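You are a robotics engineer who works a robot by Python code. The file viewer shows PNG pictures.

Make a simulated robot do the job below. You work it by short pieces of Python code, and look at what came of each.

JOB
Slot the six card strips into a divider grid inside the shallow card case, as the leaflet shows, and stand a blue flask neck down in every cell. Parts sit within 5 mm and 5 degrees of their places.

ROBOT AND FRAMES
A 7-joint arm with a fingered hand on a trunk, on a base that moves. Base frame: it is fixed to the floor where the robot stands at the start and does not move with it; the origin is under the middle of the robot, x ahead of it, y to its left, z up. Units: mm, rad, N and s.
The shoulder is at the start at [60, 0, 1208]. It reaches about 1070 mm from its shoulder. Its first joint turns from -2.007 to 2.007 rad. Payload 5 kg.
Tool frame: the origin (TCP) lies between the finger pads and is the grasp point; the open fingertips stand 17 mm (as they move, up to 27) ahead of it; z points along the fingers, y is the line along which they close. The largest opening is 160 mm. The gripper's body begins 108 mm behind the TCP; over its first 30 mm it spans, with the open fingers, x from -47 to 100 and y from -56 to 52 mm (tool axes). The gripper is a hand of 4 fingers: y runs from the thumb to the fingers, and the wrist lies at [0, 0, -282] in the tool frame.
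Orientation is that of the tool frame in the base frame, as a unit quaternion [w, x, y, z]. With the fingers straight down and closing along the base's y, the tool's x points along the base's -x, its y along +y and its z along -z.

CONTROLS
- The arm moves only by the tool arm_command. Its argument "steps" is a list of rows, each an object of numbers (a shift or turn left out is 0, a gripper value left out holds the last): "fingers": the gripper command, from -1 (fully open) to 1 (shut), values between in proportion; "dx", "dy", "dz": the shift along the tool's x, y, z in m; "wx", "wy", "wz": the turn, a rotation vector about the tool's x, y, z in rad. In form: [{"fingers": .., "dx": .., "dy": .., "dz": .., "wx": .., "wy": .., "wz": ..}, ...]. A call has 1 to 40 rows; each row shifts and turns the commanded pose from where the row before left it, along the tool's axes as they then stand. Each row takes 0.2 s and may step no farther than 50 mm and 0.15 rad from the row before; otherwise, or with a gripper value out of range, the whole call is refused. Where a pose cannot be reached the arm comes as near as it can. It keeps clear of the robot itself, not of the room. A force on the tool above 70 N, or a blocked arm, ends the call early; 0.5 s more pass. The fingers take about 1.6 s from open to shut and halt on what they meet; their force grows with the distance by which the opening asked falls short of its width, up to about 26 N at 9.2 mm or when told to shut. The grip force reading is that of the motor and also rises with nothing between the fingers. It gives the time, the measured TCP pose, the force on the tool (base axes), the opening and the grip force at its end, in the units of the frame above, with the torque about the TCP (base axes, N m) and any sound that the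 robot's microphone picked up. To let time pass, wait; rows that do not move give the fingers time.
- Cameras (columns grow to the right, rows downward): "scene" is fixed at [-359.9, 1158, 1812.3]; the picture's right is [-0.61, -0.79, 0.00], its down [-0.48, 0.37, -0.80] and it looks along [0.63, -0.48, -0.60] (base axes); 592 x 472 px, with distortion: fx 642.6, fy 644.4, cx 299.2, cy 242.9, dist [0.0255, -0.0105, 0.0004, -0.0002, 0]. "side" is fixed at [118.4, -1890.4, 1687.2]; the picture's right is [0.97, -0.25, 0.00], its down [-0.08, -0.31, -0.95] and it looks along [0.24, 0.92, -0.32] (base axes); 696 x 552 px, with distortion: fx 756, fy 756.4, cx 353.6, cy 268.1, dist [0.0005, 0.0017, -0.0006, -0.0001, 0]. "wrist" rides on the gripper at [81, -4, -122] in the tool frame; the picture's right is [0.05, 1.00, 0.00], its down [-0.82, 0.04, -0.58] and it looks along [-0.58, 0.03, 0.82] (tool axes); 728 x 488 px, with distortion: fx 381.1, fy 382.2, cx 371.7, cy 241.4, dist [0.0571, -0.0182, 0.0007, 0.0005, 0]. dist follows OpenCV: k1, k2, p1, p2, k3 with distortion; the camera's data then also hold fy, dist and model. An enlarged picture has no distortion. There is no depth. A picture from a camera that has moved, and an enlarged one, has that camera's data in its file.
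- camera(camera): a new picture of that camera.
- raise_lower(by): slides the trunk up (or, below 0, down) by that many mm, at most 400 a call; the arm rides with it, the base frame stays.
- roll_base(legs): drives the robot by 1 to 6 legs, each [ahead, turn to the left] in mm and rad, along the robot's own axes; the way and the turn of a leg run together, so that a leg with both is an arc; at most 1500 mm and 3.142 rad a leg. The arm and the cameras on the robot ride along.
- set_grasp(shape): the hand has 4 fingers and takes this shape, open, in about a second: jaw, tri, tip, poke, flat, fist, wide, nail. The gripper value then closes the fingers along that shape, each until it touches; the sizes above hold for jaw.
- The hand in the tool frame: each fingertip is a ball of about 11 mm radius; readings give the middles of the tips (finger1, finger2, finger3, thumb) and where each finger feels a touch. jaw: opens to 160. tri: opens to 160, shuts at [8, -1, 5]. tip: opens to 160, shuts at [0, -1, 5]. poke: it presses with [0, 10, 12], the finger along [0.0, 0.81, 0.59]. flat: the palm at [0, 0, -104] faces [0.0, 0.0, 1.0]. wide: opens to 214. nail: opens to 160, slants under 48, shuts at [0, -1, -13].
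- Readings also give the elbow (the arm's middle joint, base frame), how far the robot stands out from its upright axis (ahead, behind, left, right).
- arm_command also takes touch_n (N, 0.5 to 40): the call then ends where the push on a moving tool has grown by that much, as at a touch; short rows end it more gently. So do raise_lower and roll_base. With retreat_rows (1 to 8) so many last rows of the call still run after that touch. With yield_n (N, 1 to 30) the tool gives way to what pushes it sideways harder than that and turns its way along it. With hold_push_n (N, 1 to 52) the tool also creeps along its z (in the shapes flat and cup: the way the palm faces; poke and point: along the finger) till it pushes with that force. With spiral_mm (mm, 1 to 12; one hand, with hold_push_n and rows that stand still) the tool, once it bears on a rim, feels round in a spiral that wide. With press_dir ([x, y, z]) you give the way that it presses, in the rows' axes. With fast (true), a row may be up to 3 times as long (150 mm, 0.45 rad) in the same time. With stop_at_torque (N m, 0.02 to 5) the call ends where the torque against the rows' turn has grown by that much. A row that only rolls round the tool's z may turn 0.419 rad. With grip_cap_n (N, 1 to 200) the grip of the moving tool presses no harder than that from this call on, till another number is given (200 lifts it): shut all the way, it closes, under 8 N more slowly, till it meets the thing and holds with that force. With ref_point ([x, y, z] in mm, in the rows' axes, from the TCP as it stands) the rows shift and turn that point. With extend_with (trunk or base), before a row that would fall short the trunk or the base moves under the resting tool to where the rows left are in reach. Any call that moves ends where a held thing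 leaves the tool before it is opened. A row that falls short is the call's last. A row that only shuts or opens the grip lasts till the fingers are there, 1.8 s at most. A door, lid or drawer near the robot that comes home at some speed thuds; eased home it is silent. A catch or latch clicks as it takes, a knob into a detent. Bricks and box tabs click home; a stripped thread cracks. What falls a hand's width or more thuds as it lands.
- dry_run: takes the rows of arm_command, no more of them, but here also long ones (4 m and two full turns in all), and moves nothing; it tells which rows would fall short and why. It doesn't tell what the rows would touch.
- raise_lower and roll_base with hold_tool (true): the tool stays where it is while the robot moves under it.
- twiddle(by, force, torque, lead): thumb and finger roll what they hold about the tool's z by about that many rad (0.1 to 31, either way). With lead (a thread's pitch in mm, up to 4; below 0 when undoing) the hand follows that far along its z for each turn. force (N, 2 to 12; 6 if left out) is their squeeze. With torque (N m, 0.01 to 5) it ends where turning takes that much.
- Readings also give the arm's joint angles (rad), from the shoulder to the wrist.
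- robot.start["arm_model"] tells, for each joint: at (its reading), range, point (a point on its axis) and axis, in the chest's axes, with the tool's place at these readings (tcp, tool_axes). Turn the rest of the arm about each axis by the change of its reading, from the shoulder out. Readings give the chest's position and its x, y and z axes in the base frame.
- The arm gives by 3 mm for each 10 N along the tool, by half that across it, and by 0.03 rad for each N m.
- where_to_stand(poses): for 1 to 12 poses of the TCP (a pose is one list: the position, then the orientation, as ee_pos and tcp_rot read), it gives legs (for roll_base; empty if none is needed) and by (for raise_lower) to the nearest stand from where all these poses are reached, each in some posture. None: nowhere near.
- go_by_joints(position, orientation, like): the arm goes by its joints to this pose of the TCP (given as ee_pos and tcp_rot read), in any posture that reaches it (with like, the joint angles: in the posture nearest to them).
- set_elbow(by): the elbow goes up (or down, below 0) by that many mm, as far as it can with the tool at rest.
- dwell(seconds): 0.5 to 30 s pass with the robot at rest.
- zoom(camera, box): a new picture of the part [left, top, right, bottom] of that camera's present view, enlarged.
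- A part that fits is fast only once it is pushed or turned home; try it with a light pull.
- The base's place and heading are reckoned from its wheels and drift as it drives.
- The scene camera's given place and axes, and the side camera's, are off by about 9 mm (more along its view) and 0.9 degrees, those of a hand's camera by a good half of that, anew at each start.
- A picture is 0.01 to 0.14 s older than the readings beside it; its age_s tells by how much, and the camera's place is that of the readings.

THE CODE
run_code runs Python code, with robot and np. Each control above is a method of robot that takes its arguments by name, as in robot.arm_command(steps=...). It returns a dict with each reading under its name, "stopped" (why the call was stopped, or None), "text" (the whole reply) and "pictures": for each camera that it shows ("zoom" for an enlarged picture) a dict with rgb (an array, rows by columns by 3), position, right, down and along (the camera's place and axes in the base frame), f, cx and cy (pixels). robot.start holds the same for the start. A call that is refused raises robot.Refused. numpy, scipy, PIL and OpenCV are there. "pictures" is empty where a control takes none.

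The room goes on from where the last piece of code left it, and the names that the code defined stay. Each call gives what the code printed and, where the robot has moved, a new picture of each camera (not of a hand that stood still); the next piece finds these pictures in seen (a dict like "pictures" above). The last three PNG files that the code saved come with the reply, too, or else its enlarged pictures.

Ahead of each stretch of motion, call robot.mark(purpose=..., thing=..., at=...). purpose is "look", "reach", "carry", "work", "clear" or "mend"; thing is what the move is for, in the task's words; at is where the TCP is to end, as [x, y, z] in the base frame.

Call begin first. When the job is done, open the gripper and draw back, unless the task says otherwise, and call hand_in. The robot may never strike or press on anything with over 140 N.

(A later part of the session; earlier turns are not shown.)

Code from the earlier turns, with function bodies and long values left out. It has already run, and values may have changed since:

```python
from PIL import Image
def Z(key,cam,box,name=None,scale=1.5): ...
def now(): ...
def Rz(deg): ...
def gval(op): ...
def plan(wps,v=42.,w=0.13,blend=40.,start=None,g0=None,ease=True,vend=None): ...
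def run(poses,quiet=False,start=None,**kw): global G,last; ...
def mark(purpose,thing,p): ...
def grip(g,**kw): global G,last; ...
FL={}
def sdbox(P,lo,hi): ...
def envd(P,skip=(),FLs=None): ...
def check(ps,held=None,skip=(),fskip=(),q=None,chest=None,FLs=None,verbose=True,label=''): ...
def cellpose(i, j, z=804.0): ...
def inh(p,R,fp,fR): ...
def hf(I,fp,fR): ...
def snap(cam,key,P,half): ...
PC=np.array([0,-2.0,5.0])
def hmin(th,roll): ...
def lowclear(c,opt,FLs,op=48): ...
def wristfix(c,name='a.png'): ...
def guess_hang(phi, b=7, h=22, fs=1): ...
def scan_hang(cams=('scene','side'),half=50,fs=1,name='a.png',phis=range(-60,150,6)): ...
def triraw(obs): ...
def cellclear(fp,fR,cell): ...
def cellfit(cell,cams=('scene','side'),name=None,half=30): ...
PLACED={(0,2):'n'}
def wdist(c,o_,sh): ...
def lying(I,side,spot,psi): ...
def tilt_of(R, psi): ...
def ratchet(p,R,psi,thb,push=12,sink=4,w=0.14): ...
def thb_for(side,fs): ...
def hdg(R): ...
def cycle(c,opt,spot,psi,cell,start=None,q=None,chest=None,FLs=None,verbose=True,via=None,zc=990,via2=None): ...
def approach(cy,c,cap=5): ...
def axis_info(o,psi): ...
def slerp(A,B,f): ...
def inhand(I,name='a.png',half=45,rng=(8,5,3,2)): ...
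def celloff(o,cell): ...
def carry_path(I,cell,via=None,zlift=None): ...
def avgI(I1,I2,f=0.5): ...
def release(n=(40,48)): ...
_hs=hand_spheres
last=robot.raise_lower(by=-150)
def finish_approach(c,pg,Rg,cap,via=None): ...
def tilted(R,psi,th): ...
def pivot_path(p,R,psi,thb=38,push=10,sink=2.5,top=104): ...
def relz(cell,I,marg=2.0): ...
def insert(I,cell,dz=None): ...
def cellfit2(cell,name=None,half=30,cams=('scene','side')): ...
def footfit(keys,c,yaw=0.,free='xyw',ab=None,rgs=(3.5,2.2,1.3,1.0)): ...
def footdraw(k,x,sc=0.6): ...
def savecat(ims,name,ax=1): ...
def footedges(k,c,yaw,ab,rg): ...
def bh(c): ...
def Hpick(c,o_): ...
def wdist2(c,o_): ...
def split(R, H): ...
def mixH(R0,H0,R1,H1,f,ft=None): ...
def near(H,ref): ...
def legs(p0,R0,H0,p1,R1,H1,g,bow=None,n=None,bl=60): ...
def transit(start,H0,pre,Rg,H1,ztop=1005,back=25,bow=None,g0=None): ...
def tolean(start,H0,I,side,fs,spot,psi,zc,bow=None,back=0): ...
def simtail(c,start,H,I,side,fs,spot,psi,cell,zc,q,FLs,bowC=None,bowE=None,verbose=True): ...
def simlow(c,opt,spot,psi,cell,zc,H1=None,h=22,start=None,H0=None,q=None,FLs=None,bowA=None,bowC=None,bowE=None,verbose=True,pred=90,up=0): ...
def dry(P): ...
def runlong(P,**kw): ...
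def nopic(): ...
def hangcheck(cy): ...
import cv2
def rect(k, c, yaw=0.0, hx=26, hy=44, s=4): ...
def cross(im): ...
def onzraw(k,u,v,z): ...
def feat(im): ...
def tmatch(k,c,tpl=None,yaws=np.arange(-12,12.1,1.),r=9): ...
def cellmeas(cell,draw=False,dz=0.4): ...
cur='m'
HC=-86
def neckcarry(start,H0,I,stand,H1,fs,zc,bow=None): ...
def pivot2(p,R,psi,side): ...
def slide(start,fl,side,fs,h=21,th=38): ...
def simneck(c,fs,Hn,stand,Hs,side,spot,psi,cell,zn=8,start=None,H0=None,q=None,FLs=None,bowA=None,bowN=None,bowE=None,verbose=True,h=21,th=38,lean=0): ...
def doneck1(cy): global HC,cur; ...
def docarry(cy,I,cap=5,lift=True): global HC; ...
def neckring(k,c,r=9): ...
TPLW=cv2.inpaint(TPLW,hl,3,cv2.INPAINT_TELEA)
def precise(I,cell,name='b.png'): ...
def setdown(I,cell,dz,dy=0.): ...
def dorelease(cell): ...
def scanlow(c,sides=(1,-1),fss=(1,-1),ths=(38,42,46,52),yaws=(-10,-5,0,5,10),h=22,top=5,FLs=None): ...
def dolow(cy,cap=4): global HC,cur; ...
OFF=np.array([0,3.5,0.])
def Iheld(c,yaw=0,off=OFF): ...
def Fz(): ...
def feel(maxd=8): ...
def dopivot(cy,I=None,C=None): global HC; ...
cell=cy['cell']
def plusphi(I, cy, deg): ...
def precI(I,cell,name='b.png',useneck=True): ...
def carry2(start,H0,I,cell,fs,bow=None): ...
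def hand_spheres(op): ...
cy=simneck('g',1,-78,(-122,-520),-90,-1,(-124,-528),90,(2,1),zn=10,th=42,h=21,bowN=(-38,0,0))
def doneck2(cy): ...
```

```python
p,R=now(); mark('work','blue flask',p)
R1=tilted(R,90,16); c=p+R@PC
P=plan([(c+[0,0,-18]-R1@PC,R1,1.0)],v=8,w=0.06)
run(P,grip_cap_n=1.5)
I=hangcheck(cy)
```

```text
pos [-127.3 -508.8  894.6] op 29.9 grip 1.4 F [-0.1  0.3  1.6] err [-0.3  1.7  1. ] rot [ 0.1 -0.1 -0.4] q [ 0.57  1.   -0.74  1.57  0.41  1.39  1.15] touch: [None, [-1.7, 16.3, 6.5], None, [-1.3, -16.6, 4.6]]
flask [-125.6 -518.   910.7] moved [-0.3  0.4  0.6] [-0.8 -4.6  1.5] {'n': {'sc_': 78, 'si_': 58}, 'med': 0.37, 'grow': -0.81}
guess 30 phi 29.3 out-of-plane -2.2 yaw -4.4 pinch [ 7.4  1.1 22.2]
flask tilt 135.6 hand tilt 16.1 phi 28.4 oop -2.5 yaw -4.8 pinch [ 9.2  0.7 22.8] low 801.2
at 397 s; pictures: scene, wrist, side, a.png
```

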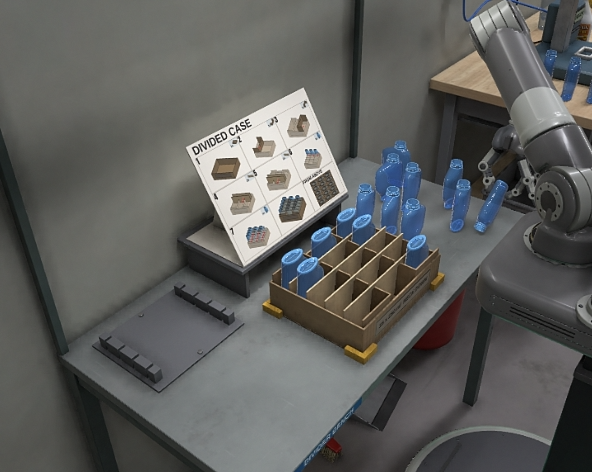

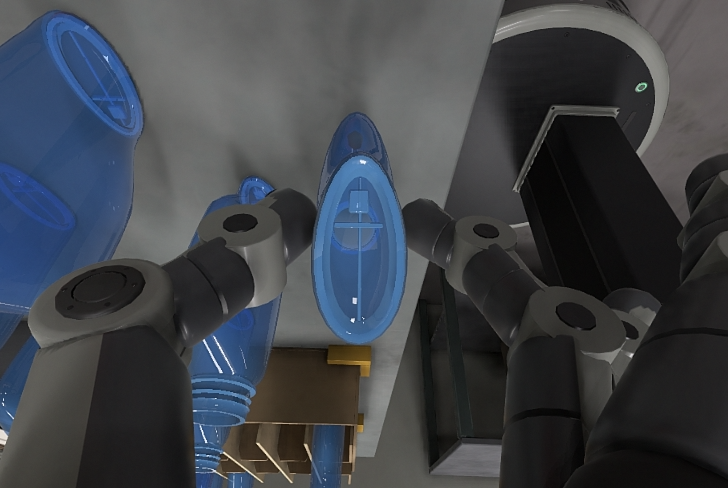

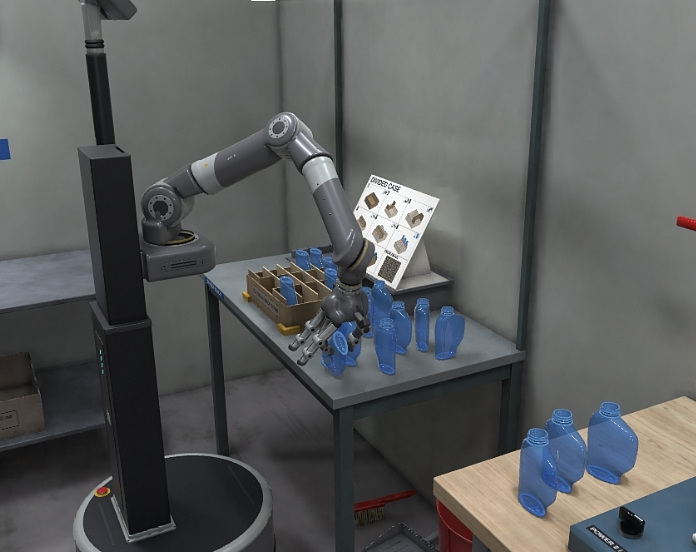

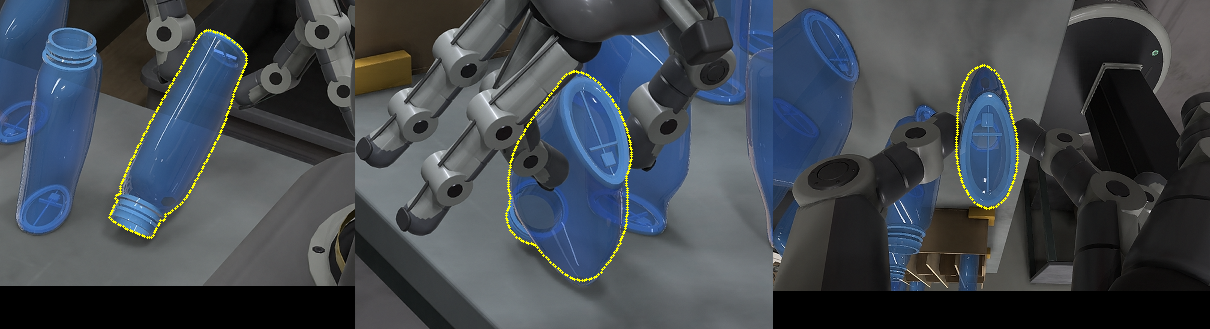

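```python
def gridd(P):
    B=[([x-1.6,-165,800],[x+1.6,165,904.5]) for x in (74.4,25,-24.5,-74.1,124,-124)]+[([-126,y-1.6,800],[126,y+1.6,904.5]) for y in (54.2,-54.7)]+[([-130,-167,800],[130,167,885])]
    return np.minimum.reduce([sdbox(P,a,b) for a,b in B])
def relz(cell,I,marg=2.0):
    cp,cR=cellpose(*cell); S1=hand_spheres(48); S2=hand_spheres(34); mid=np.array([[30,110,-4,11.5],[-30,110,-4,11.5],[30,88,-18,13],[-30,88,-18,13],[30,124,-14,11.5],[-30,124,-14,11.5]]); S=np.r_[S1,S2,mid]; F={k:FL[k] for k in PLACED.values()}
    for dz in np.arange(-0.5,80,1.):
        p,R=hf(I,cp+[0,0,dz],cR); P=p+S[:,:3]@R.T; D=envd(P,('case',),F); D['grid']=gridd(P)
        if min((v-S[:,3]).min() for v in D.values())>marg: return dz
    return 80
def insert(I,cell,dz):
    cp,cR=cellpose(*cell); pf,Rf=hf(I,cp+[0,0,dz],cR)
    F=plan([(hf(I,cp+[0,0,95],cR)[0],Rf,1.0,8),(pf,Rf,1.0)],v=18,w=0.09,vend=3.)
    q,e,m,cl=check(F,held=I+(36,),skip=(cur,),fskip=('case',)); cc=min(min(cellclear(p_+R_@I[0],R_@I[1],cell)) for p_,R_,g in F); print('cell clearance',cc); assert cc>0.5 and cl>0
    run(F); assert not last['stopped']
def doplace1(cy,I,extra=3,firm=False):
    cell=cy['cell']
    if firm: grip(1.0,grip_cap_n=5)
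    I=docarry(cy,plusphi(I,cy,extra)); I=precI(I,cell,None)
    dz=relz(cell,I); insert(I,cell,dz+14); I=precI(I,cell); print('release height',relz(cell,I)); return I
I=doplace1(cy,I,firm=True)
```

```text
pos [-126.3 -509.2  893.3] op 30.0 grip 4.7 F [0.4 0.5 1.5] q [ 0.57  1.   -0.74  1.58  0.41  1.39  1.16] touch: [None, [-0.7, 16.0, 6.1], None, [-0.9, -16.9, 4.5]]
 n 20 ikerr 0.000 margin 0.33 j4 q [-1.43  1.08 -1.48  2.03  0.3   1.39  2.47] [(13.0, 'flask', 'case', 19)]
pos [  -0.7    3.4 1039.6] op 28.7 grip 4.7 F [ 0.4 -0.5 -1.2] err [1.3 0.3 0.8] rot [-0.3  0.3  0.1] q [-1.43  1.07 -1.48  2.02  0.29  1.39  2.48] touch: [None, [-1.3, 16.0, 5.6], None, [-0.8, -16.9, 4.8]]
foot [ -2.5  -3.2 114.4] neck [ -1.2   4.  114.6] rot [ 2.9 -0.4 -5.6] {'n': {'sc_': 56, 'si_': 89}, 'med': 0.43, 'grow': -0.3}
foot [ -1.3   2.2 115.3] neck [ -1.3   4.8 115.3] rot [ 1.1  0.  -2.7] {'n': {'sc_': 65, 'si_': 86, 'w': 42}, 'med': 0.52, 'grow': -1.39}
release at -0.5
z 114.8 scene foot [-3.  -4.1] -2.0 0.12 | wrist foot [-1.2  0.8] -2.0 0.64 neck [-1.   9.5] 16
  used foot [ -1.2   0.3 114.8] neck [ -0.9   8.6 115.1] rot [ 3.4 -0.1 -1.5]  pinch [10.6 -2.  23.2]
 n 8 ikerr 0.000 margin 0.47 j7 q [-1.38  1.24 -1.3   2.03  0.5   1.23  2.53] [(10.1, 'hand', 'case', 7), (17.5, 'flask', 'table', 7), (24.5, 'hand', 'o', 7)]
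cell clearance 2.3
pos [  0.8   1.8 938. ] op 28.7 grip 4.4 F [ 0.3 -0.5 -0.6] err [ 0.2 -0.1 -0.7] rot [ 0.3 -0.6 -0. ] q [-1.39  1.25 -1.31  2.04  0.52  1.22  2.53] touch: [None, [-0.8, 15.9, 5.9], None, [-1.3, -17.3, 5.8]]
z 12.8 scene foot [-1.8 -3.2] -2.0 0.07 | wrist foot [3.  0.1] -1.0 0.72 neck [4.2 2.1] 17
  used foot [ 3.  -0.4 12.8] neck [ 4.4  1.4 12.8] rot [ 0.7 -0.6 -0.5]  pinch [10.5  0.9 23.1]
release height -0.5
at 404 s; pictures: scene, wrist, side, a.png, b.png
```

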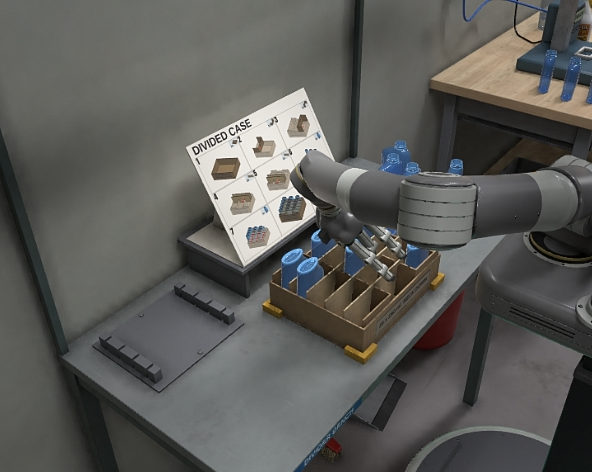

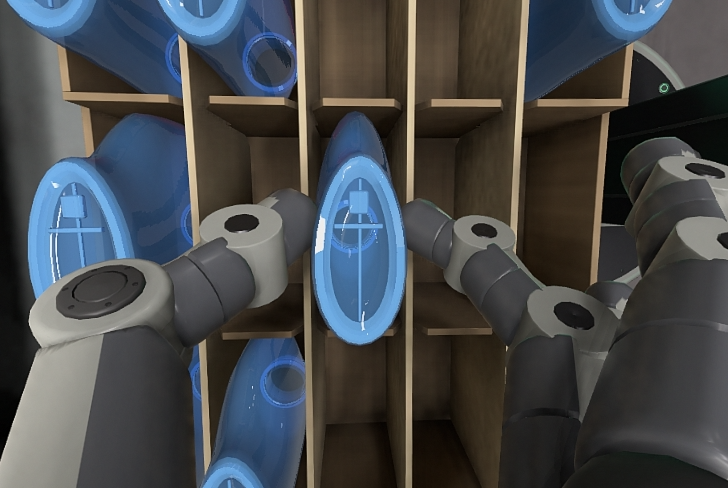

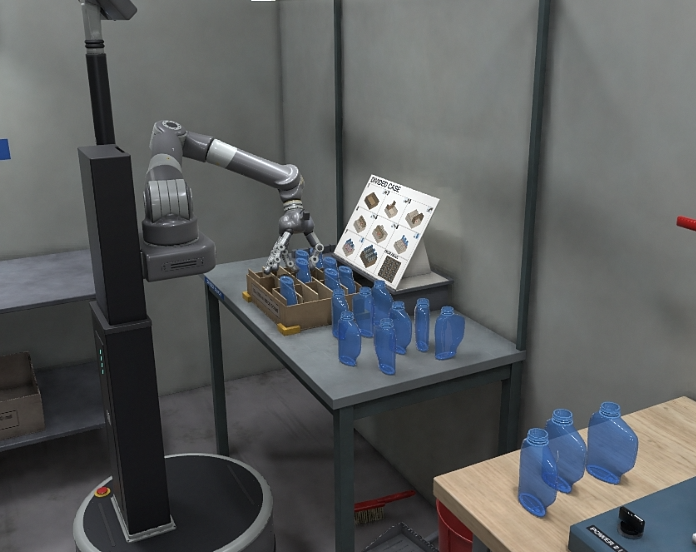

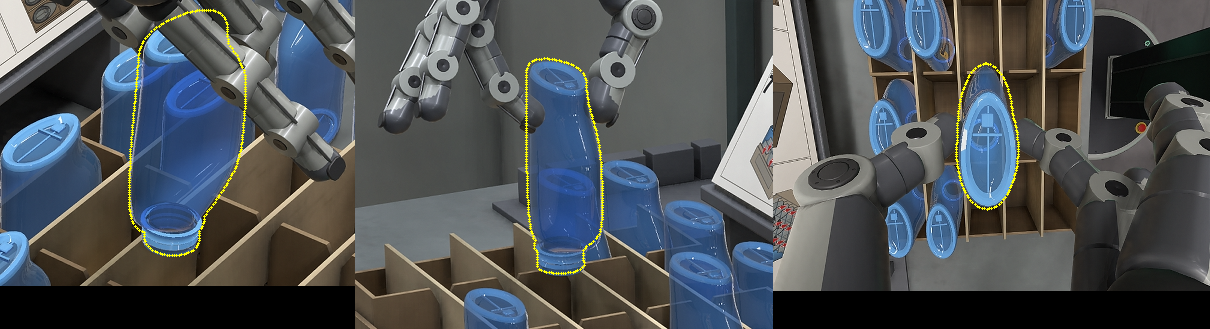

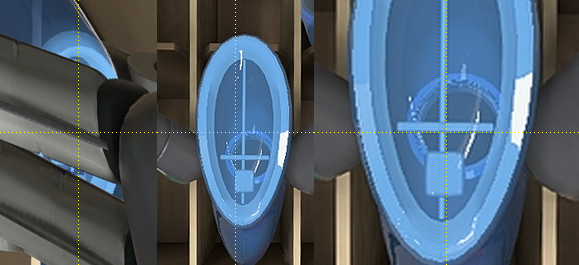

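```python
GX=np.array([74.4,25,-24.5,-74.1]); GY=np.array([54.2,-54.7])
def gridoff(k,cell,name=None):
    cp=cellpose(*cell)[0]; c=np.array([cp[0],cp[1]-10.3,904.]); s=3; hx,hy=85,85
    im=rect(k,c,0,hx=hx,hy=hy,s=s).astype(np.float32); tan=((im[...,0]>im[...,2]+15)&(im[...,0]>im[...,1])).astype(np.float32); g=im[...,0]*tan
    xs=c[0]+np.arange(-hx*s,hx*s+1)/s; ys=c[1]+np.arange(hy*s,-hy*s-1,-1)/s
    def ridge(g,ax):
        k_=np.r_[-np.ones(5)*0.5/5,np.zeros(1),np.ones(7)/7,np.zeros(1),-np.ones(5)*0.5/5].astype(np.float32); a=cv2.filter2D(g,-1,np.r_[-np.ones(5)/5,0,np.ones(7)/7,np.zeros(6)].astype(np.float32).reshape((1,-1) if ax==1 else (-1,1))); b=cv2.filter2D(g,-1,np.r_[np.zeros(6),np.ones(7)/7,0,-np.ones(5)/5].astype(np.float32).reshape((1,-1) if ax==1 else (-1,1)))
        return np.clip(np.minimum(a,b),0,60)
    px=ridge(g,1).mean(0); py=ridge(g,0).mean(1); d=np.arange(-8,8.01,0.2)
    sx=[sum(np.interp(x+t,xs,px) for x in GX if abs(x-c[0])<77) for t in d]; sy=[sum(np.interp(y+t,ys[::-1],py[::-1]) for y in GY if abs(y-c[1])<77) for t in d]
    o=np.array([d[np.argmax(sx)],d[np.argmax(sy)],0])
    if name:
        im=im.astype(np.uint8).copy()
        for x in GX: 
            j=int(round((x+o[0]-xs[0])*s)); 
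            if 0<=j<im.shape[1]: im[::6,j]=(255,0,0)
        for y in GY:
            i=int(round((ys[0]-y-o[1])*s)); 
            if 0<=i<im.shape[0]: im[i,::6]=(255,0,0)
        Image.fromarray(im).save(name)
    return o,round(max(sx),1),round(max(sy),1)
snap('wrist','w',0,0); print(gridoff('w',cell,'a.png'))
for cc in [(1,0),(0,1),(4,0)]:
    cp=cellpose(*cc)[0]+[0,0,.4]; cw,yw,sw=tmatch('w',cp,tpl=TPLW); print(cc,(cw-cp).round(1),yw,round(sw,2),(FL[PLACED[cc]][0]-cp).round(1))
snap('scene','sc_',np.array([-70,80,904.]),60); print('scene',gridoff('sc_',(3,2)))
```

```text
(array([1.6, 5.2, 0. ]), np.float64(65.6), np.float64(40.1))
(1, 0) [5.4 7.5 0. ] 2.0 0.1 [1.6 1.  0. ]
(0, 1) [1.  1.6 0. ] -1.0 0.3 [-1.6 -2.4  0. ]
(4, 0) [4.2 3.  0. ] -4.0 0.07 [ 1.  -2.3  0. ]
scene (array([0.2, 0. , 0. ]), np.float64(127.5), np.float64(13.7))
at 404 s; pictures: a.png
```

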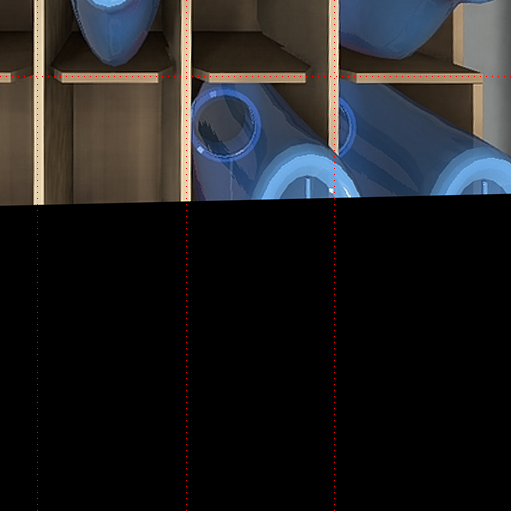

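```python
cell=cy['cell']
def precise(I,cell,name='b.png'):
    p,R=now(); fp=p+R@I[0]; fR=R@I[1]; cp=cellpose(*cell)[0]; z=fp[2]
    snap('scene','sc_',fp,24); cs,ys,ss=tmatch('sc_',fp,yaws=np.arange(-9,9.1,1.),r=7)
    snap('wrist','w',0,0); go,gx,gy=gridoff('w',cell)
    if gx<12: go[0]=0
    if gy<8: go[1]=0
    cw,yw,sw=tmatch('w',fp+go,tpl=TPLW,yaws=np.arange(-9,9.1,1.),r=9); cn,sn=neckring('w',fp+go+fR@[0,0,124.5]); cw=cw-go; cn=cn-go
    print('z %.1f scene foot'%(z-cp[2]),(cs-cp)[:2].round(1),ys,'%.2f'%ss,'| grid',go[:2].round(1),gx,gy,'wrist foot',(cw-cp)[:2].round(1),yw,'%.2f'%sw,'neck',(cn-cp)[:2].round(1),'%.0f'%sn)
    if name: savecat([cross(rect('sc_',np.r_[cp[:2],z],s=3)),cross(rect('w',np.r_[cp[:2],z]+go,s=3)),cross(rect('w',np.r_[cp[:2],z-124.5]+go,hx=44,s=3))],name)
    return cs,ys,ss,cw,yw,sw,cn,sn
def precI(I,cell,name='b.png',useneck=True):
    cs,ys,ss,cw,yw,sw,cn,sn=precise(I,cell,name); p,R=now(); fp=p+R@I[0]; fR=R@I[1]
    a=fR[:,2].copy()
    if useneck and sn>8 and sw>0.25 and np.linalg.norm((cn-cw)[:2]/124.5-a[:2])<0.07: a[:2]=0.3*a[:2]+0.7*((cn-cw)[:2]/124.5); a/=np.linalg.norm(a)
    else: print('  (neck ring not used)')
    ests=[(ys-1.0,ss)]*int(ss>0.3)+[(yw+0.5,sw*1.5)]*int(sw>0.25); yaw=sum(y*w for y,w in ests)/sum(w for y,w in ests) if ests else 0
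    es=[cs+[0.5,0,0]]*int(ss>0.33)+[cw]*int(sw>0.35); f=np.mean(es,0) if es else fp
    b=Rz(yaw)@[0,-1,0]; b-=a*(b@a); b/=np.linalg.norm(b); fR=np.c_[b,np.cross(a,b),a]
    print('  used',celloff((f,fR,''),cell),'pinch',((p+R@PC-f)@fR).round(1)); return inh(p,R,f,fR)
def dorelease(cell):
    p,R=now(); mark('clear','blue flask',p+[0,0,40]); run([(p,R,gval(48))])
    x,ims=cellmeas(cell,draw=True); cp=cellpose(*cell)[0]+[0,0,.4]; snap('wrist','w',0,0); go,gx,gy=gridoff('w',cell)
    cw,yw,sw=tmatch('w',cp+go,tpl=TPLW); cw=cw-go; cn,sn=neckring('w',cp+go-[0,0,124.5]); print('   wrist',(cw-cp)[:2].round(1),yw,'%.2f'%sw,'neck',(cn-go-cp)[:2].round(1),round(sn),'grid',go[:2].round(1),gx,gy); savecat(ims+[cross(rect('w',cp+go,s=3))],'a.png')
    FL[cur]=(np.r_[cw[:2],944.4],Rz(yw)@cellpose(*cell)[1]); PLACED[cell]=cur
I=precI(I,cell,None)
setdown(I,cell,-0.3)
precise(I,cell,None)
dorelease(cell)
```

```text
z 12.8 scene foot [-1.8 -3.2] -3.0 0.07 | grid [1.6 4.4] 170.9 44.8 wrist foot [ 1.3 -4.4] -1.0 0.69 neck [ 2.6 -2.2] 16
  used foot [ 1.3 -4.4 12.8] neck [ 2.7 -2.1 12.8] rot [ 1.  -0.6 -0.5]  pinch [ 6.6 -0.8 23.2]
pos [ -0.7   7.2 926.8] op 28.7 grip 4.7 F [-0.7 -0.2  1.3] err [-0.1  1.3  1.8] rot [0.4 0.2 0.1] q [-1.39  1.27 -1.29  2.02  0.52  1.22  2.54] touch: [None, [-1.6, 16.5, 5.8], None, [-1.5, -16.6, 5.1]]
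z 1.6 scene foot [-3.7  2.7] -3.0 0.07 | grid [1.2 6.4] 141.7 38.7 wrist foot [-0.4 -0.5] 0.0 0.64 neck [-0.8  0. ] 16
pos [ -1.2   6.2 925.1] op 46.7 grip 0.0 F [ 0.1 -0.2 -0.6] err [-0.5 -1.  -1.7] rot [ 0.1  0.1 -0. ] q [-1.39  1.27 -1.29  2.02  0.52  1.22  2.54]
cell (2, 1) off [-2.6  1.7] yaw -1.0 score 0.07
   wrist [-0.6  1. ] -1.0 0.74 neck [-1.3  1.3] 18 grid [0.8 4.4] 190.3 44.4
at 406 s; pictures: scene, wrist, side, a.png
```

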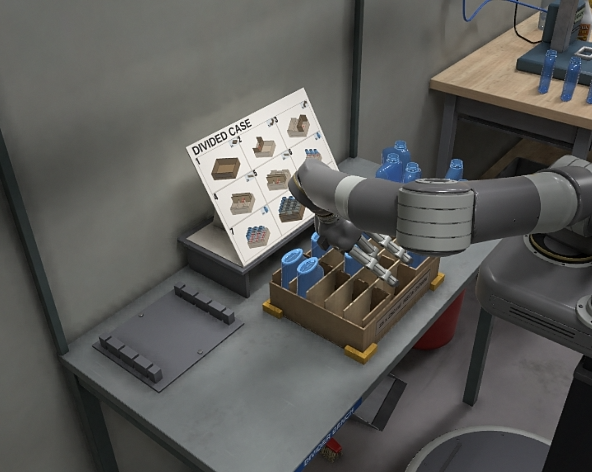

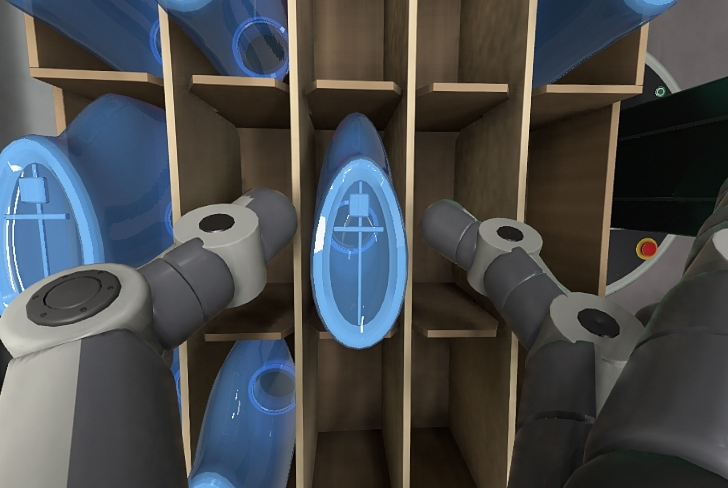

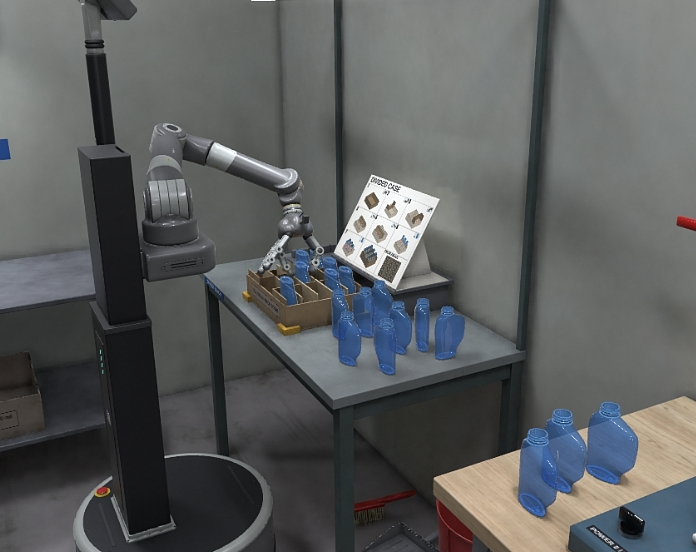

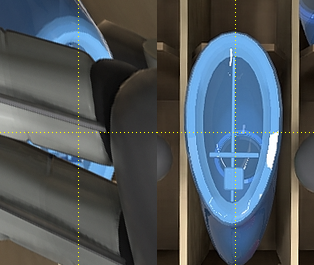

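```python
scanlow('j',top=5)
for spot,psi in [((-95,-420),-90),((-100,-400),-80)]:
    print(spot,psi); cy=simlow('j',(-1,-1,38,0,0),spot,psi,(2,0),None,h=22,pred=80)
```

```text
j 18.9 f (-1, -1, 38, 0, 0) -78 408
j 20.4 f (-1, -1, 38, 0, -5) -83 419
j 17.8 f (-1, -1, 38, 0, 5) -73 398
j 17.8 f (-1, -1, 38, 0, 10) -68 390
j 14.3 f (-1, -1, 38, 0, -10) -88 430
(-95, -420) -90
A n 14 ikerr 0.000 margin 0.11 j4 q [-0.09  0.72 -0.55  2.4   0.85 -0.38  1.98] [(5.6, 'hand', 'g', 0), (17.8, 'hand', 'case', 0), (17.9, 'hand', 'j', 13), (18.8, 'hand', 'f', 13)]
B n 6 ikerr 0.000 margin 0.18 j4 q [ 0.13  0.9  -0.42  2.25  0.73 -0.47  2.09] [(3.2, 'hand', 'table', 5), (16.7, 'hand', 'f', 1)]
C n 12 ikerr 0.000 margin 0.31 j4 q [ 0.82  0.95 -0.23  1.63  0.18  1.19  1.46] [(4.4, 'hand', 'table', 0), (18.5, 'hand', 'k', 10)]
D n 15 ikerr 0.000 margin 0.35 j4 q [ 0.07  0.68 -0.71  2.22  0.51  0.17  1.96] [(18.2, 'hand', 'k', 0), (21.7, 'hand', 'table', 5)]
  swing (32, 'edge')
E n 27 ikerr 0.000 margin 0.35 j4 q [-0.1   0.21 -0.17  2.17 -0.33  0.88 -0.22] [(13.0, 'flask', 'case', 26), (15.4, 'flask', 'h', 26)]
F dz 38 n 6 ikerr 0.000 margin 0.36 j4 q [-0.09  0.37 -0.16  2.21 -0.26  0.66 -0.15] [(2.3, 'hand', 'm', 5), (16.0, 'hand', 'h', 5)]
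(-100, -400) -80
A n 14 ikerr 0.000 margin 0.11 j4 q [-0.09  0.72 -0.55  2.4   0.85 -0.38  1.98] [(5.6, 'hand', 'g', 0), (17.8, 'hand', 'case', 0), (17.9, 'hand', 'j', 13), (18.8, 'hand', 'f', 13)]
B n 6 ikerr 0.000 margin 0.18 j4 q [ 0.13  0.9  -0.42  2.25  0.73 -0.47  2.09] [(3.2, 'hand', 'table', 5), (16.7, 'hand', 'f', 1)]
C n 12 ikerr 0.000 margin 0.31 j4 q [ 0.8   0.93 -0.2   1.67  0.09  1.17  1.4 ] [(4.4, 'hand', 'table', 0)]
D n 15 ikerr 0.000 margin 0.26 j4 q [ 0.17  0.59 -0.57  2.31  0.53  0.03  1.81] [(21.7, 'hand', 'table', 5)]
  swing (52, 'k')
E n 26 ikerr 0.000 margin 0.27 j4 q [-0.12  0.21 -0.19  2.17 -0.33  0.88 -0.22] [(13.0, 'flask', 'case', 25), (15.4, 'flask', 'h', 25)]
F dz 38 n 6 ikerr 0.000 margin 0.36 j4 q [-0.11  0.37 -0.18  2.21 -0.24  0.66 -0.16] [(2.3, 'hand', 'm', 5), (16.0, 'hand', 'h', 5)]
at 406 s; pictures: none, as the robot has not moved
```

```python
def finish_approach(c,pg,Rg,cap,via=None):
    ow=wristfix(c,name=None); p,R=now(); d=ow[0]-FL[c][0]; dy=d@Rg[:,1]; print('wrist offset',d.round(1),'in tool',(d@R).round(1),ow[2])
    assert ow[2] is not None and abs(dy)<8 and np.linalg.norm(d)<12
    y=Rg[:,1]; sh_=y*((dy+0.5)*0.7+0.3*(OFF@y))+(OFF-y*(OFF@y))
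    run(plan([(pg+sh_,Rg,gval(48))],v=26)); assert not last['stopped']
    grip(1.0,grip_cap_n=cap); p,R=now(); print('pinch',((p+R@PC-FL[c][0]-OFF)@FL[c][1]).round(1)); t=last['touch']; assert t[1] and t[3] and 25<last['opening']<36
def dopivot(cy,I=None,C=None):
    global HC
    side,fs=cy['opt'][:2]; I=Iheld(cur) if I is None else I; H=HC
    if C is None: C,H=tolean(now(),HC,I,side,fs,cy['spot'],cy['psi'],cy['zc'],cy['bowC'])
    q,e,m,cl=check(C,held=I+(41,),skip=(cur,),fskip=('table',)); assert cl>1.5
    assert dry(C)
    mark(cy.get('purpose','carry'),'blue flask',C[-1][0]); runlong(C,grip_cap_n=4); HC=H
    feel(); assert Fz()>0.8 or last['stopped']
    p,R=now(); D=pivot2(p,R,cy['psi'],side)
    mark('work','blue flask',D[-1][0]); runlong(D,grip_cap_n=1.5)
    return hangcheck(cy)
def tolean(start,H0,I,side,fs,spot,psi,zc,bow=None,back=0):
    pg,Rg=start; pl,Rl=hf(I,*lying(I,side,spot,psi)); H1=psi+(0 if side*fs==1 else 180); 
    H1=near(H1,H0) if not isinstance(zc,tuple) else zc[1]; zc=zc[0] if isinstance(zc,tuple) else zc
    if zc is None:
        w=[(pg+[0,0,10],Rg,1.0,8)]+[((pg+pl)/2+[0,0,20],mixH(Rg,H0,Rl,H1,0.5),1.0,50)]
    else:
        p0=np.r_[pg[:2],zc]; p1=np.r_[pl[:2],zc-15]; w=[(p0,Rg,1.0,55)]+legs(p0,Rg,H0,p1,mixH(Rg,H0,Rl,H1,1,0.55),H1,1.0,bow)
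    C=plan(w+[(pl+[0,0,9],Rl,1.0,8),(pl+[0,0,-2.5],Rl,1.0)],start=start,g0=1.0,v=42,w=0.14)
    return C[:-1]+[(pl+[0,0,1.5],Rl,1.0),C[-1]],H1
BP={-1:3.,1:4.}
cy=simlow('j',(-1,-1,38,0,0),(-100,-400),-80,(4,2),None,h=22.5,pred=80); cy['purpose']='work'
dolow(cy)
I=dopivot(cy)
```

```text
A n 14 ikerr 0.000 margin 0.11 j4 q [-0.09  0.72 -0.55  2.4   0.85 -0.37  1.98] [(5.6, 'hand', 'g', 0), (17.4, 'hand', 'j', 13), (17.8, 'hand', 'case', 0), (19.8, 'hand', 'f', 13)]
B n 6 ikerr 0.000 margin 0.18 j4 q [ 0.14  0.9  -0.42  2.25  0.73 -0.47  2.09] [(3.7, 'hand', 'table', 5), (17.8, 'hand', 'f', 1)]
C n 12 ikerr 0.000 margin 0.31 j4 q [ 0.8   0.94 -0.19  1.66  0.09  1.17  1.4 ] [(4.8, 'hand', 'table', 0)]
D n 15 ikerr 0.000 margin 0.26 j4 q [ 0.17  0.59 -0.57  2.31  0.54  0.03  1.8 ] [(19.5, 'hand', 'table', 5)]
  swing (52, 'k')
E n 26 ikerr 0.000 margin 0.20 j4 q [-0.6   0.12 -0.06  2.29 -0.36  0.92  0.39] [(13.0, 'flask', 'case', 25), (20.3, 'flask', 'i', 14)]
F dz 16 n 6 ikerr 0.000 margin 0.22 j4 q [-0.61  0.34 -0.06  2.34 -0.29  0.6   0.52] [(5.2, 'hand', 'l', 5), (21.4, 'hand', 'case', 5)]
pos [ -68.5 -372.5  892.9] op 48.2 grip 0.0 F [-0.6  0.2  0.9] err [ 0.4 -0.7  3.3] rot [-0.3 -0.1 -0.6] q [-0.2   0.76 -0.66  2.4   0.71 -0.32  2.14]
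flask [ -57.4 -411.1  800.1] moved [-1.   8.4  0. ] [ 0.   0.  -3.4] {'n': {'w': 56}, 'med': 0.36, 'grow': -0.3}
wrist offset [-1.   8.4  0. ] in tool [-6.6 -0.7 -5.2] {'n': {'w': 56}, 'med': 0.36, 'grow': -0.3}
pos [ -60.3 -416.2  827.7] op 48.2 grip 0.0 F [0.8 0.1 0.9] err [-1.6  0.3  1.2] rot [-0.4 -0.1  0.5] q [ 0.05  0.93 -0.49  2.26  0.63 -0.45  2.23]
pos [ -60.5 -416.   827.7] op 28.9 grip 3.9 F [-0.1  0.5 -0.7] q [ 0.05  0.93 -0.49  2.26  0.63 -0.45  2.23] touch: [None, [-0.1, 16.1, 6.7], None, [-0.8, -18.4, 3.3]]
pinch [ 2.2 -1.9 23.7]
 n 12 ikerr 0.000 margin 0.29 j4 q [ 0.9   0.92 -0.07  1.68 -0.01  1.12  1.5 ] [(15.6, 'hand', 'table', 0)]
pos [-101.2 -403.1  839.4] op 28.9 grip 4.2 F [0.3 0.  1.6] err [ 0.5 -0.7 -0. ] rot [0.3 0.1 0. ] q [ 0.88  0.93 -0.08  1.67  0.    1.14  1.48] touch: [None, [0.2, 16.6, 6.4], None, [-1.1, -17.7, 3.5]]
pos [-101.  -403.4  838.9] op 28.9 grip 4.0 F [-0.1  0.2  0.4] err [ 0.1 -0.2  7.5] rot [-0.1 -0.1 -0. ] q [ 0.88  0.93 -0.09  1.67  0.    1.14  1.48] STOPPED: stopped in row 2: the force on the tool changed by as much as was asked; the commanded pose now lies on the ro touch: [None, [0.1, 16.5, 6.0], None, [-0.8, -17.8, 2.8]]
pos [ -98.5 -416.5  910.9] op 27.8 grip 1.4 F [ 0.6 -0.1  1. ] err [0.1 0.6 0.3] rot [-0.1 -0.1  0.1] q [ 0.19  0.58 -0.55  2.31  0.4   0.02  1.93] touch: [None, [0.6, 15.1, 6.4], None, [1.4, -18.4, 4.6]]
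flask [ -97.9 -418.7  929.4] moved [-0.4 -6.9  0.9] [ 4.9 -2.3 -1.1] {'n': {'sc_': 43, 'si_': 113}, 'med': 0.34, 'grow': -0.16}
guess -10 phi -5.6 out-of-plane -2.1 yaw -2.7 pinch [11.6  0.4 19.9]
flask tilt 148.1 hand tilt 24.1 phi 7.8 oop -0.7 yaw -2.9 pinch [ 8.2 -1.4 19.6] low 800.0
at 420 s; pictures: scene, wrist, side, a.png
```

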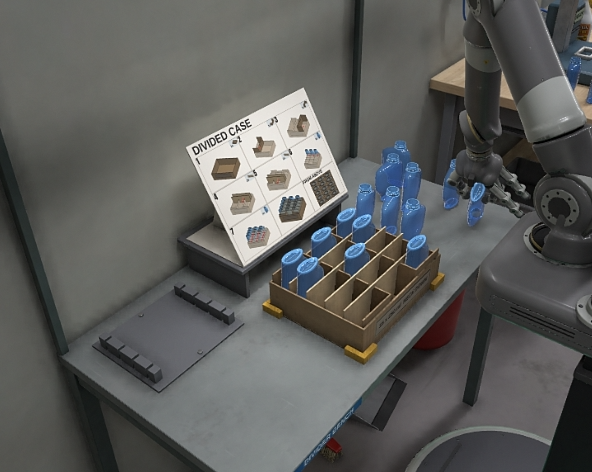

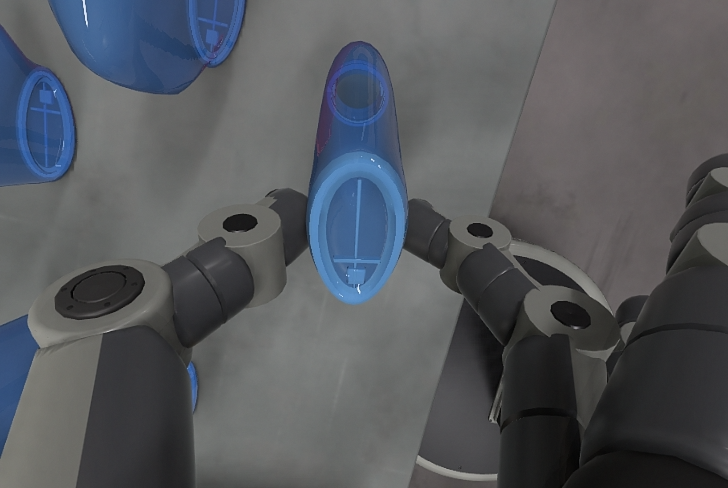

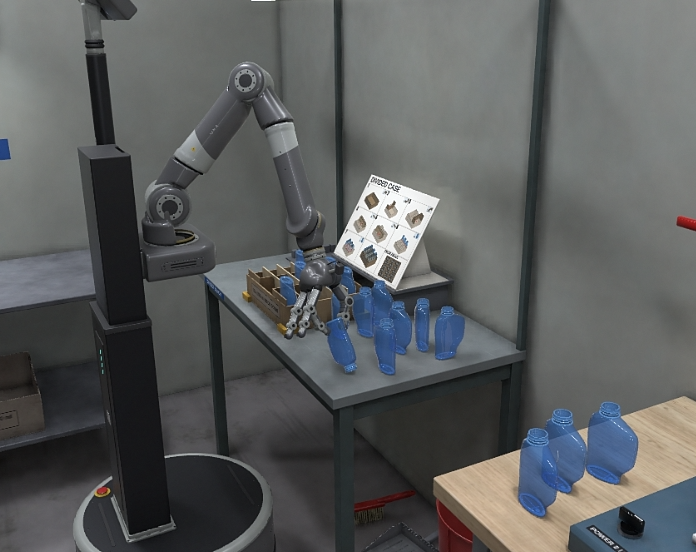

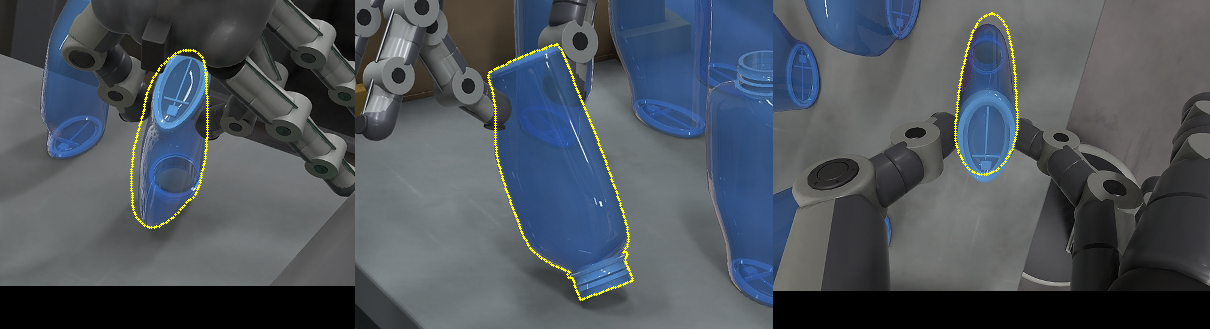

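```python
cy['cell']=cell=(1,1)
I=doplace1(cy,I,extra=0,firm=True)
```

```text
pos [ -98.9 -416.1  910.8] op 25.8 grip 5.7 F [0.8 0.1 0.3] q [ 0.19  0.58 -0.55  2.31  0.4   0.02  1.93] touch: [None, [0.4, 16.0, 6.4], None, [0.8, -16.4, 4.7]]
 n 26 ikerr 0.000 margin 0.27 j4 q [-0.19  0.33  0.02  2.   -0.45  0.98  0.03] [(11.9, 'flask', 'o', 25), (13.0, 'flask', 'case', 25), (14.4, 'flask', 'g', 25), (23.0, 'flask', 'h', 25)]
pos [  52.9   -0.6 1041.6] op 25.7 grip 5.0 F [ 0.3 -0.1 -0.8] err [-0.2 -3.2 -0.8] rot [ 0.2  0.3 -0.3] q [-0.15  0.33  0.05  1.99 -0.46  0.99  0.03] touch: [None, [-0.3, 16.3, 6.8], None, [1.2, -17.2, 5.1]]
foot [  4.2  -2.5 114.6] neck [  0.2  -4.9 114.7] rot [-1.   1.7  0.7] {'n': {'sc_': 78, 'si_': 85}, 'med': 0.39, 'grow': -0.14}
foot [  3.1  -1.5 114.8] neck [  0.7  -5.6 114.8] rot [-1.6  1.   1.2] {'n': {'sc_': 79, 'si_': 85, 'w': 42}, 'med': 0.49, 'grow': -0.01}
release at 37.5
z 114.7 scene foot [ 3. -2.] 3.0 0.70 | grid [-2.4  0.2] 64.8 23.0 wrist foot [ 5.4 -2.3] 1.0 0.58 neck [ 0.8 -4.2] 36
  used foot [  4.4  -2.2 114.7] neck [ -0.1  -4.6 114.8] rot [-1.   1.9  1.7]  pinch [ 8.7  2.8 22.3]
 n 6 ikerr 0.000 margin 0.50 j4 q [-0.17  0.41  0.03  2.07 -0.42  0.76  0.17] [(8.2, 'flask', 'o', 4), (9.8, 'flask', 'g', 5), (15.0, 'flask', 'h', 5), (16.1, 'hand', 'g', 5)]
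cell clearance 2.6
pos [ 50.8   2.3 980.9] op 25.7 grip 5.0 F [-0.   0.3 -1. ] err [2.1 0.4 1.7] rot [-0.  -0.1  0.1] q [-0.17  0.41  0.03  2.06 -0.42  0.76  0.17] touch: [None, [-0.6, 16.1, 5.7], None, [0.4, -17.6, 4.6]]
z 54.2 scene foot [-2.3  1.3] 1.0 0.82 | grid [-3.  -0.6] 59.6 27.7 wrist foot [1.1 1.8] 0.0 0.56 neck [1.3 1.7] 33
  used foot [-0.4  1.5 54.2] neck [-0.1  1.5 54.2] rot [-0.  -0.1  0.3]  pinch [ 9.8  0.4 22.3]
release height 38.5
at 428 s; pictures: scene, wrist, side, a.png, b.png
```

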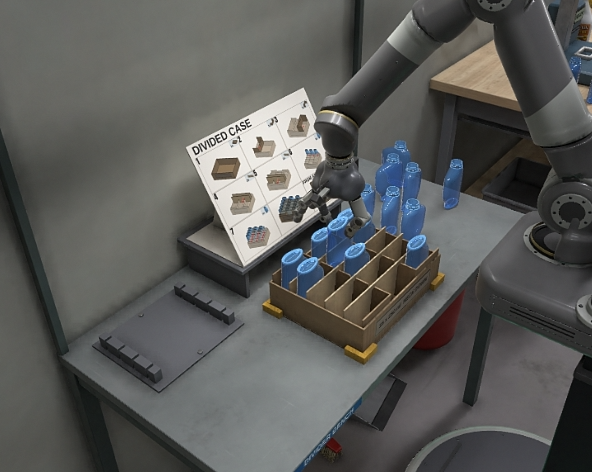

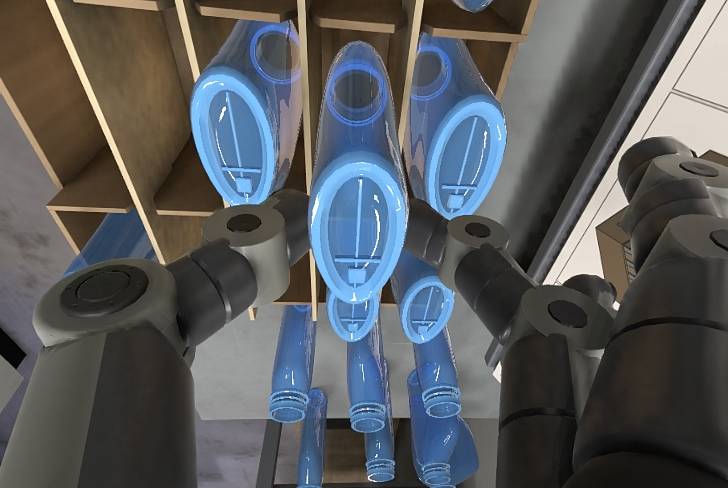

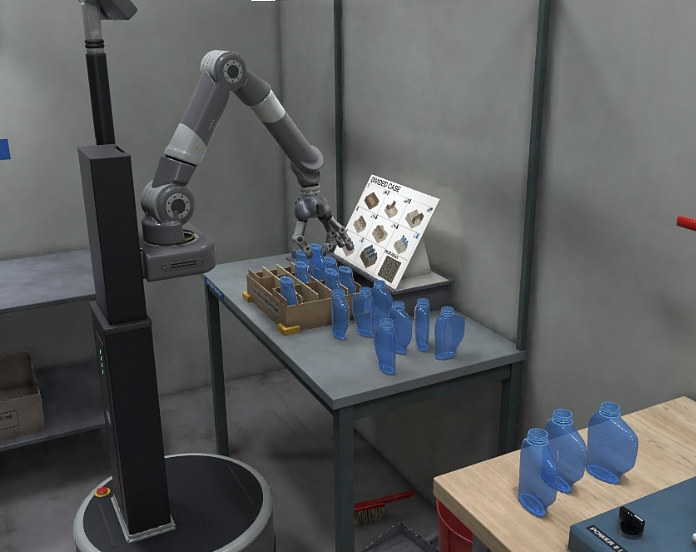

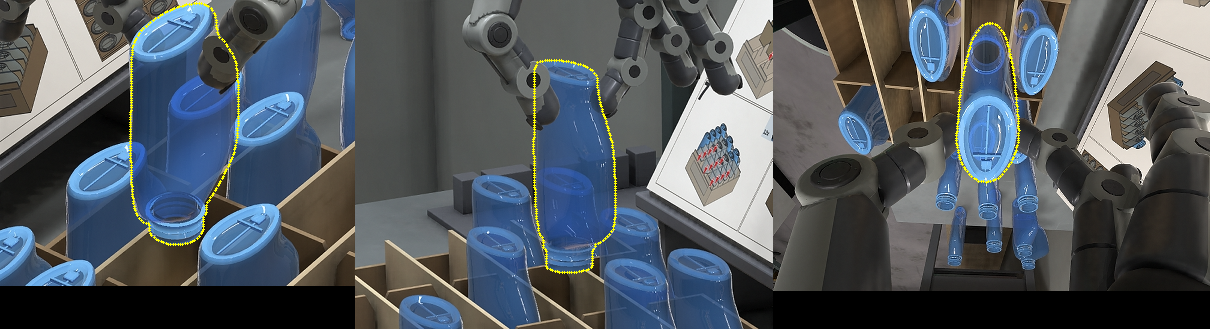

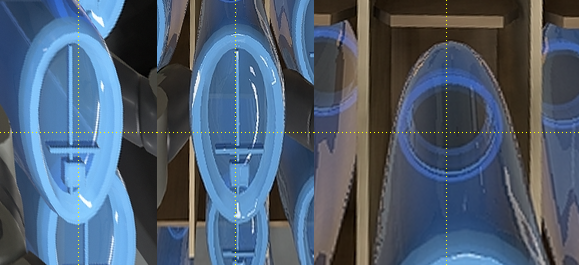

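```python
import inspect
print(relz(cell,I))
p,R=now(); mark('carry','blue flask',hf(I,cellpose(*cell)[0]+[0,1,38.5],cellpose(*cell)[1])[0])
setdown(I,cell,38.5,dy=1.0)
print(last['text'][:300])
dorelease(cell)
```

```text
38.5
pos [ 51.    1.5 965.5] op 25.7 grip 5.0 F [ 0.5 -0.  -0.5] err [-0.1 -0.2  0.3] rot [ 0.1 -0.1 -0.2] q [-0.17  0.45  0.03  2.06 -0.42  0.72  0.19] touch: [None, [0.3, 16.2, 5.9], None, [1.2, -16.8, 4.6]]
time: 428.6
ee_pos: [547.7, 359.5, 965.5]
tcp_rot: [0.059, 0.606, 0.793, -0.018]
force: [0.5, 0.1, -0.5]
moment: [-0.03, 0.0, -0.03]
opening: 25.7
grip_force: 5.0
shape: tip
fingertips: [[29.5, 99.9, 1.9], [0.4, 21.8, 5.9], [-30.0, 100.0, 1.4], [-0.1, -27.3, 4.2]]
touch: [-, [0.3, 16.2, 5.9], -, [1.
pos [ 50.8   1.5 965.8] op 46.6 grip 0.1 F [-0.1 -1.   0.7] err [-0.2 -0.   0.3] rot [0. 0. 0.] q [-0.17  0.45  0.03  2.06 -0.42  0.72  0.19]
cell (1, 1) off [-1.3  3.9] yaw 5.0 score 0.52
   wrist [-0.3  5.7] 0.0 0.38 neck [ 2.7 -7.3] 15 grid [-0.8 -1.6] 109.9 43.4
at 430 s; pictures: scene, wrist, side, a.png
```

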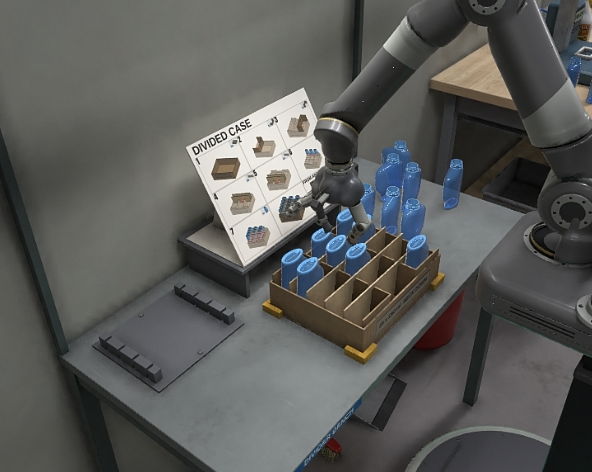

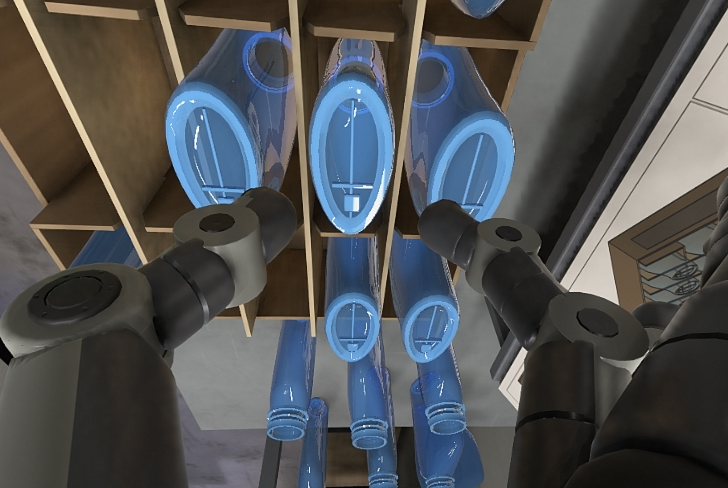

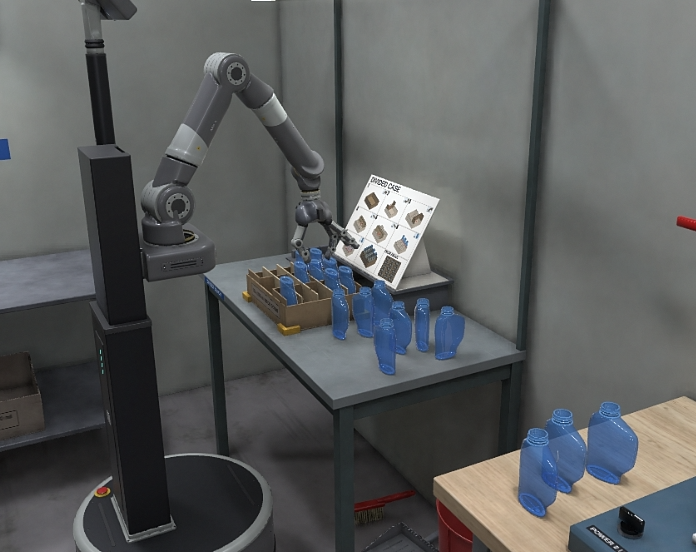

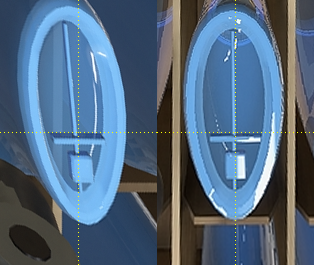

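```python
z=robot.zoom(camera='wrist',box=[230,10,480,260])
z2=robot.zoom(camera='side',box=[260,220,370,320])
```

```text
at 430 s; pictures: 676_zoom.png, 677_zoom.png
```

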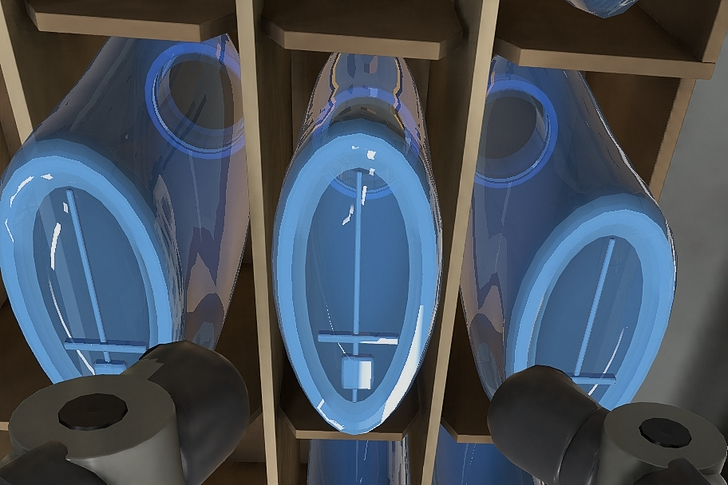

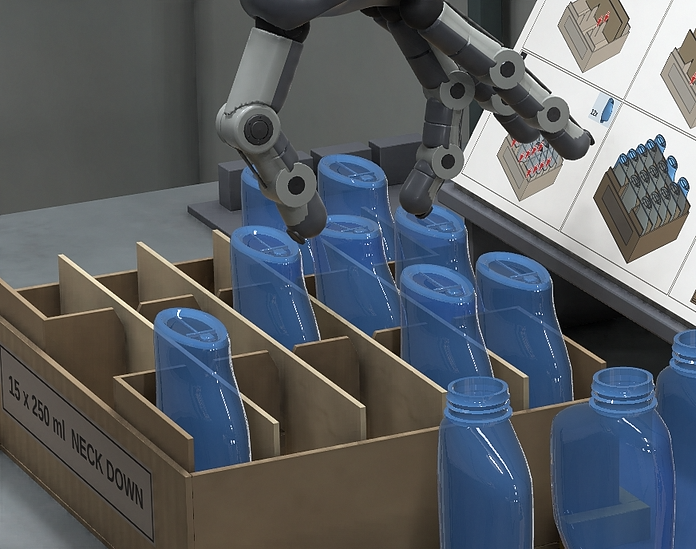

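```python
snap('wrist','w',0,0)
Z('wz','wrist',[180,0,550,248])
ims=[]
go,gx,gy=gridoff('w',(1,1),'g.png'); print(go,gx,gy)
for cl in [(2,1),(1,1),(0,1)]:
    cp=cellpose(*cl)[0]+[0,0,.4]
    cw,yw,sw=tmatch('w',cp+go,tpl=TPLW); cn,sn=neckring('w',cp+go-[0,0,124.5])
    print(cl,(cw-go-cp).round(1),yw,round(sw,2),(cn-go-cp).round(1),round(sn))
    x,_=cellmeas(cl)
    ims.append(np.concatenate([cross(rect('wz',cp+go,hx=30,hy=44,s=5)),cross(rect('wz',cp+go-[0,0,124.5],hx=30,hy=30,s=5))],0))
savecat(ims,'a.png')
```

```text
[-0.8 -1.6  0. ] 109.9 43.6
(2, 1) [-4.   1.7  0. ] -1.0 0.38 [  -1.7    3.  -124.5] 29
cell (2, 1) off [-5.3  1. ] yaw 0.0 score 0.85
(1, 1) [-0.3  5.7  0. ] 0.0 0.38 [   2.7   -7.3 -124.5] 15
cell (1, 1) off [-1.3  3.9] yaw 5.0 score 0.53
(0, 1) [-0.  -2.7  0. ] -1.0 0.31 [   0.7   -2.  -124.5] 22
cell (0, 1) off [-1.9 -3.7] yaw 1.0 score 0.57
at 430 s; pictures: g.png, a.png
```

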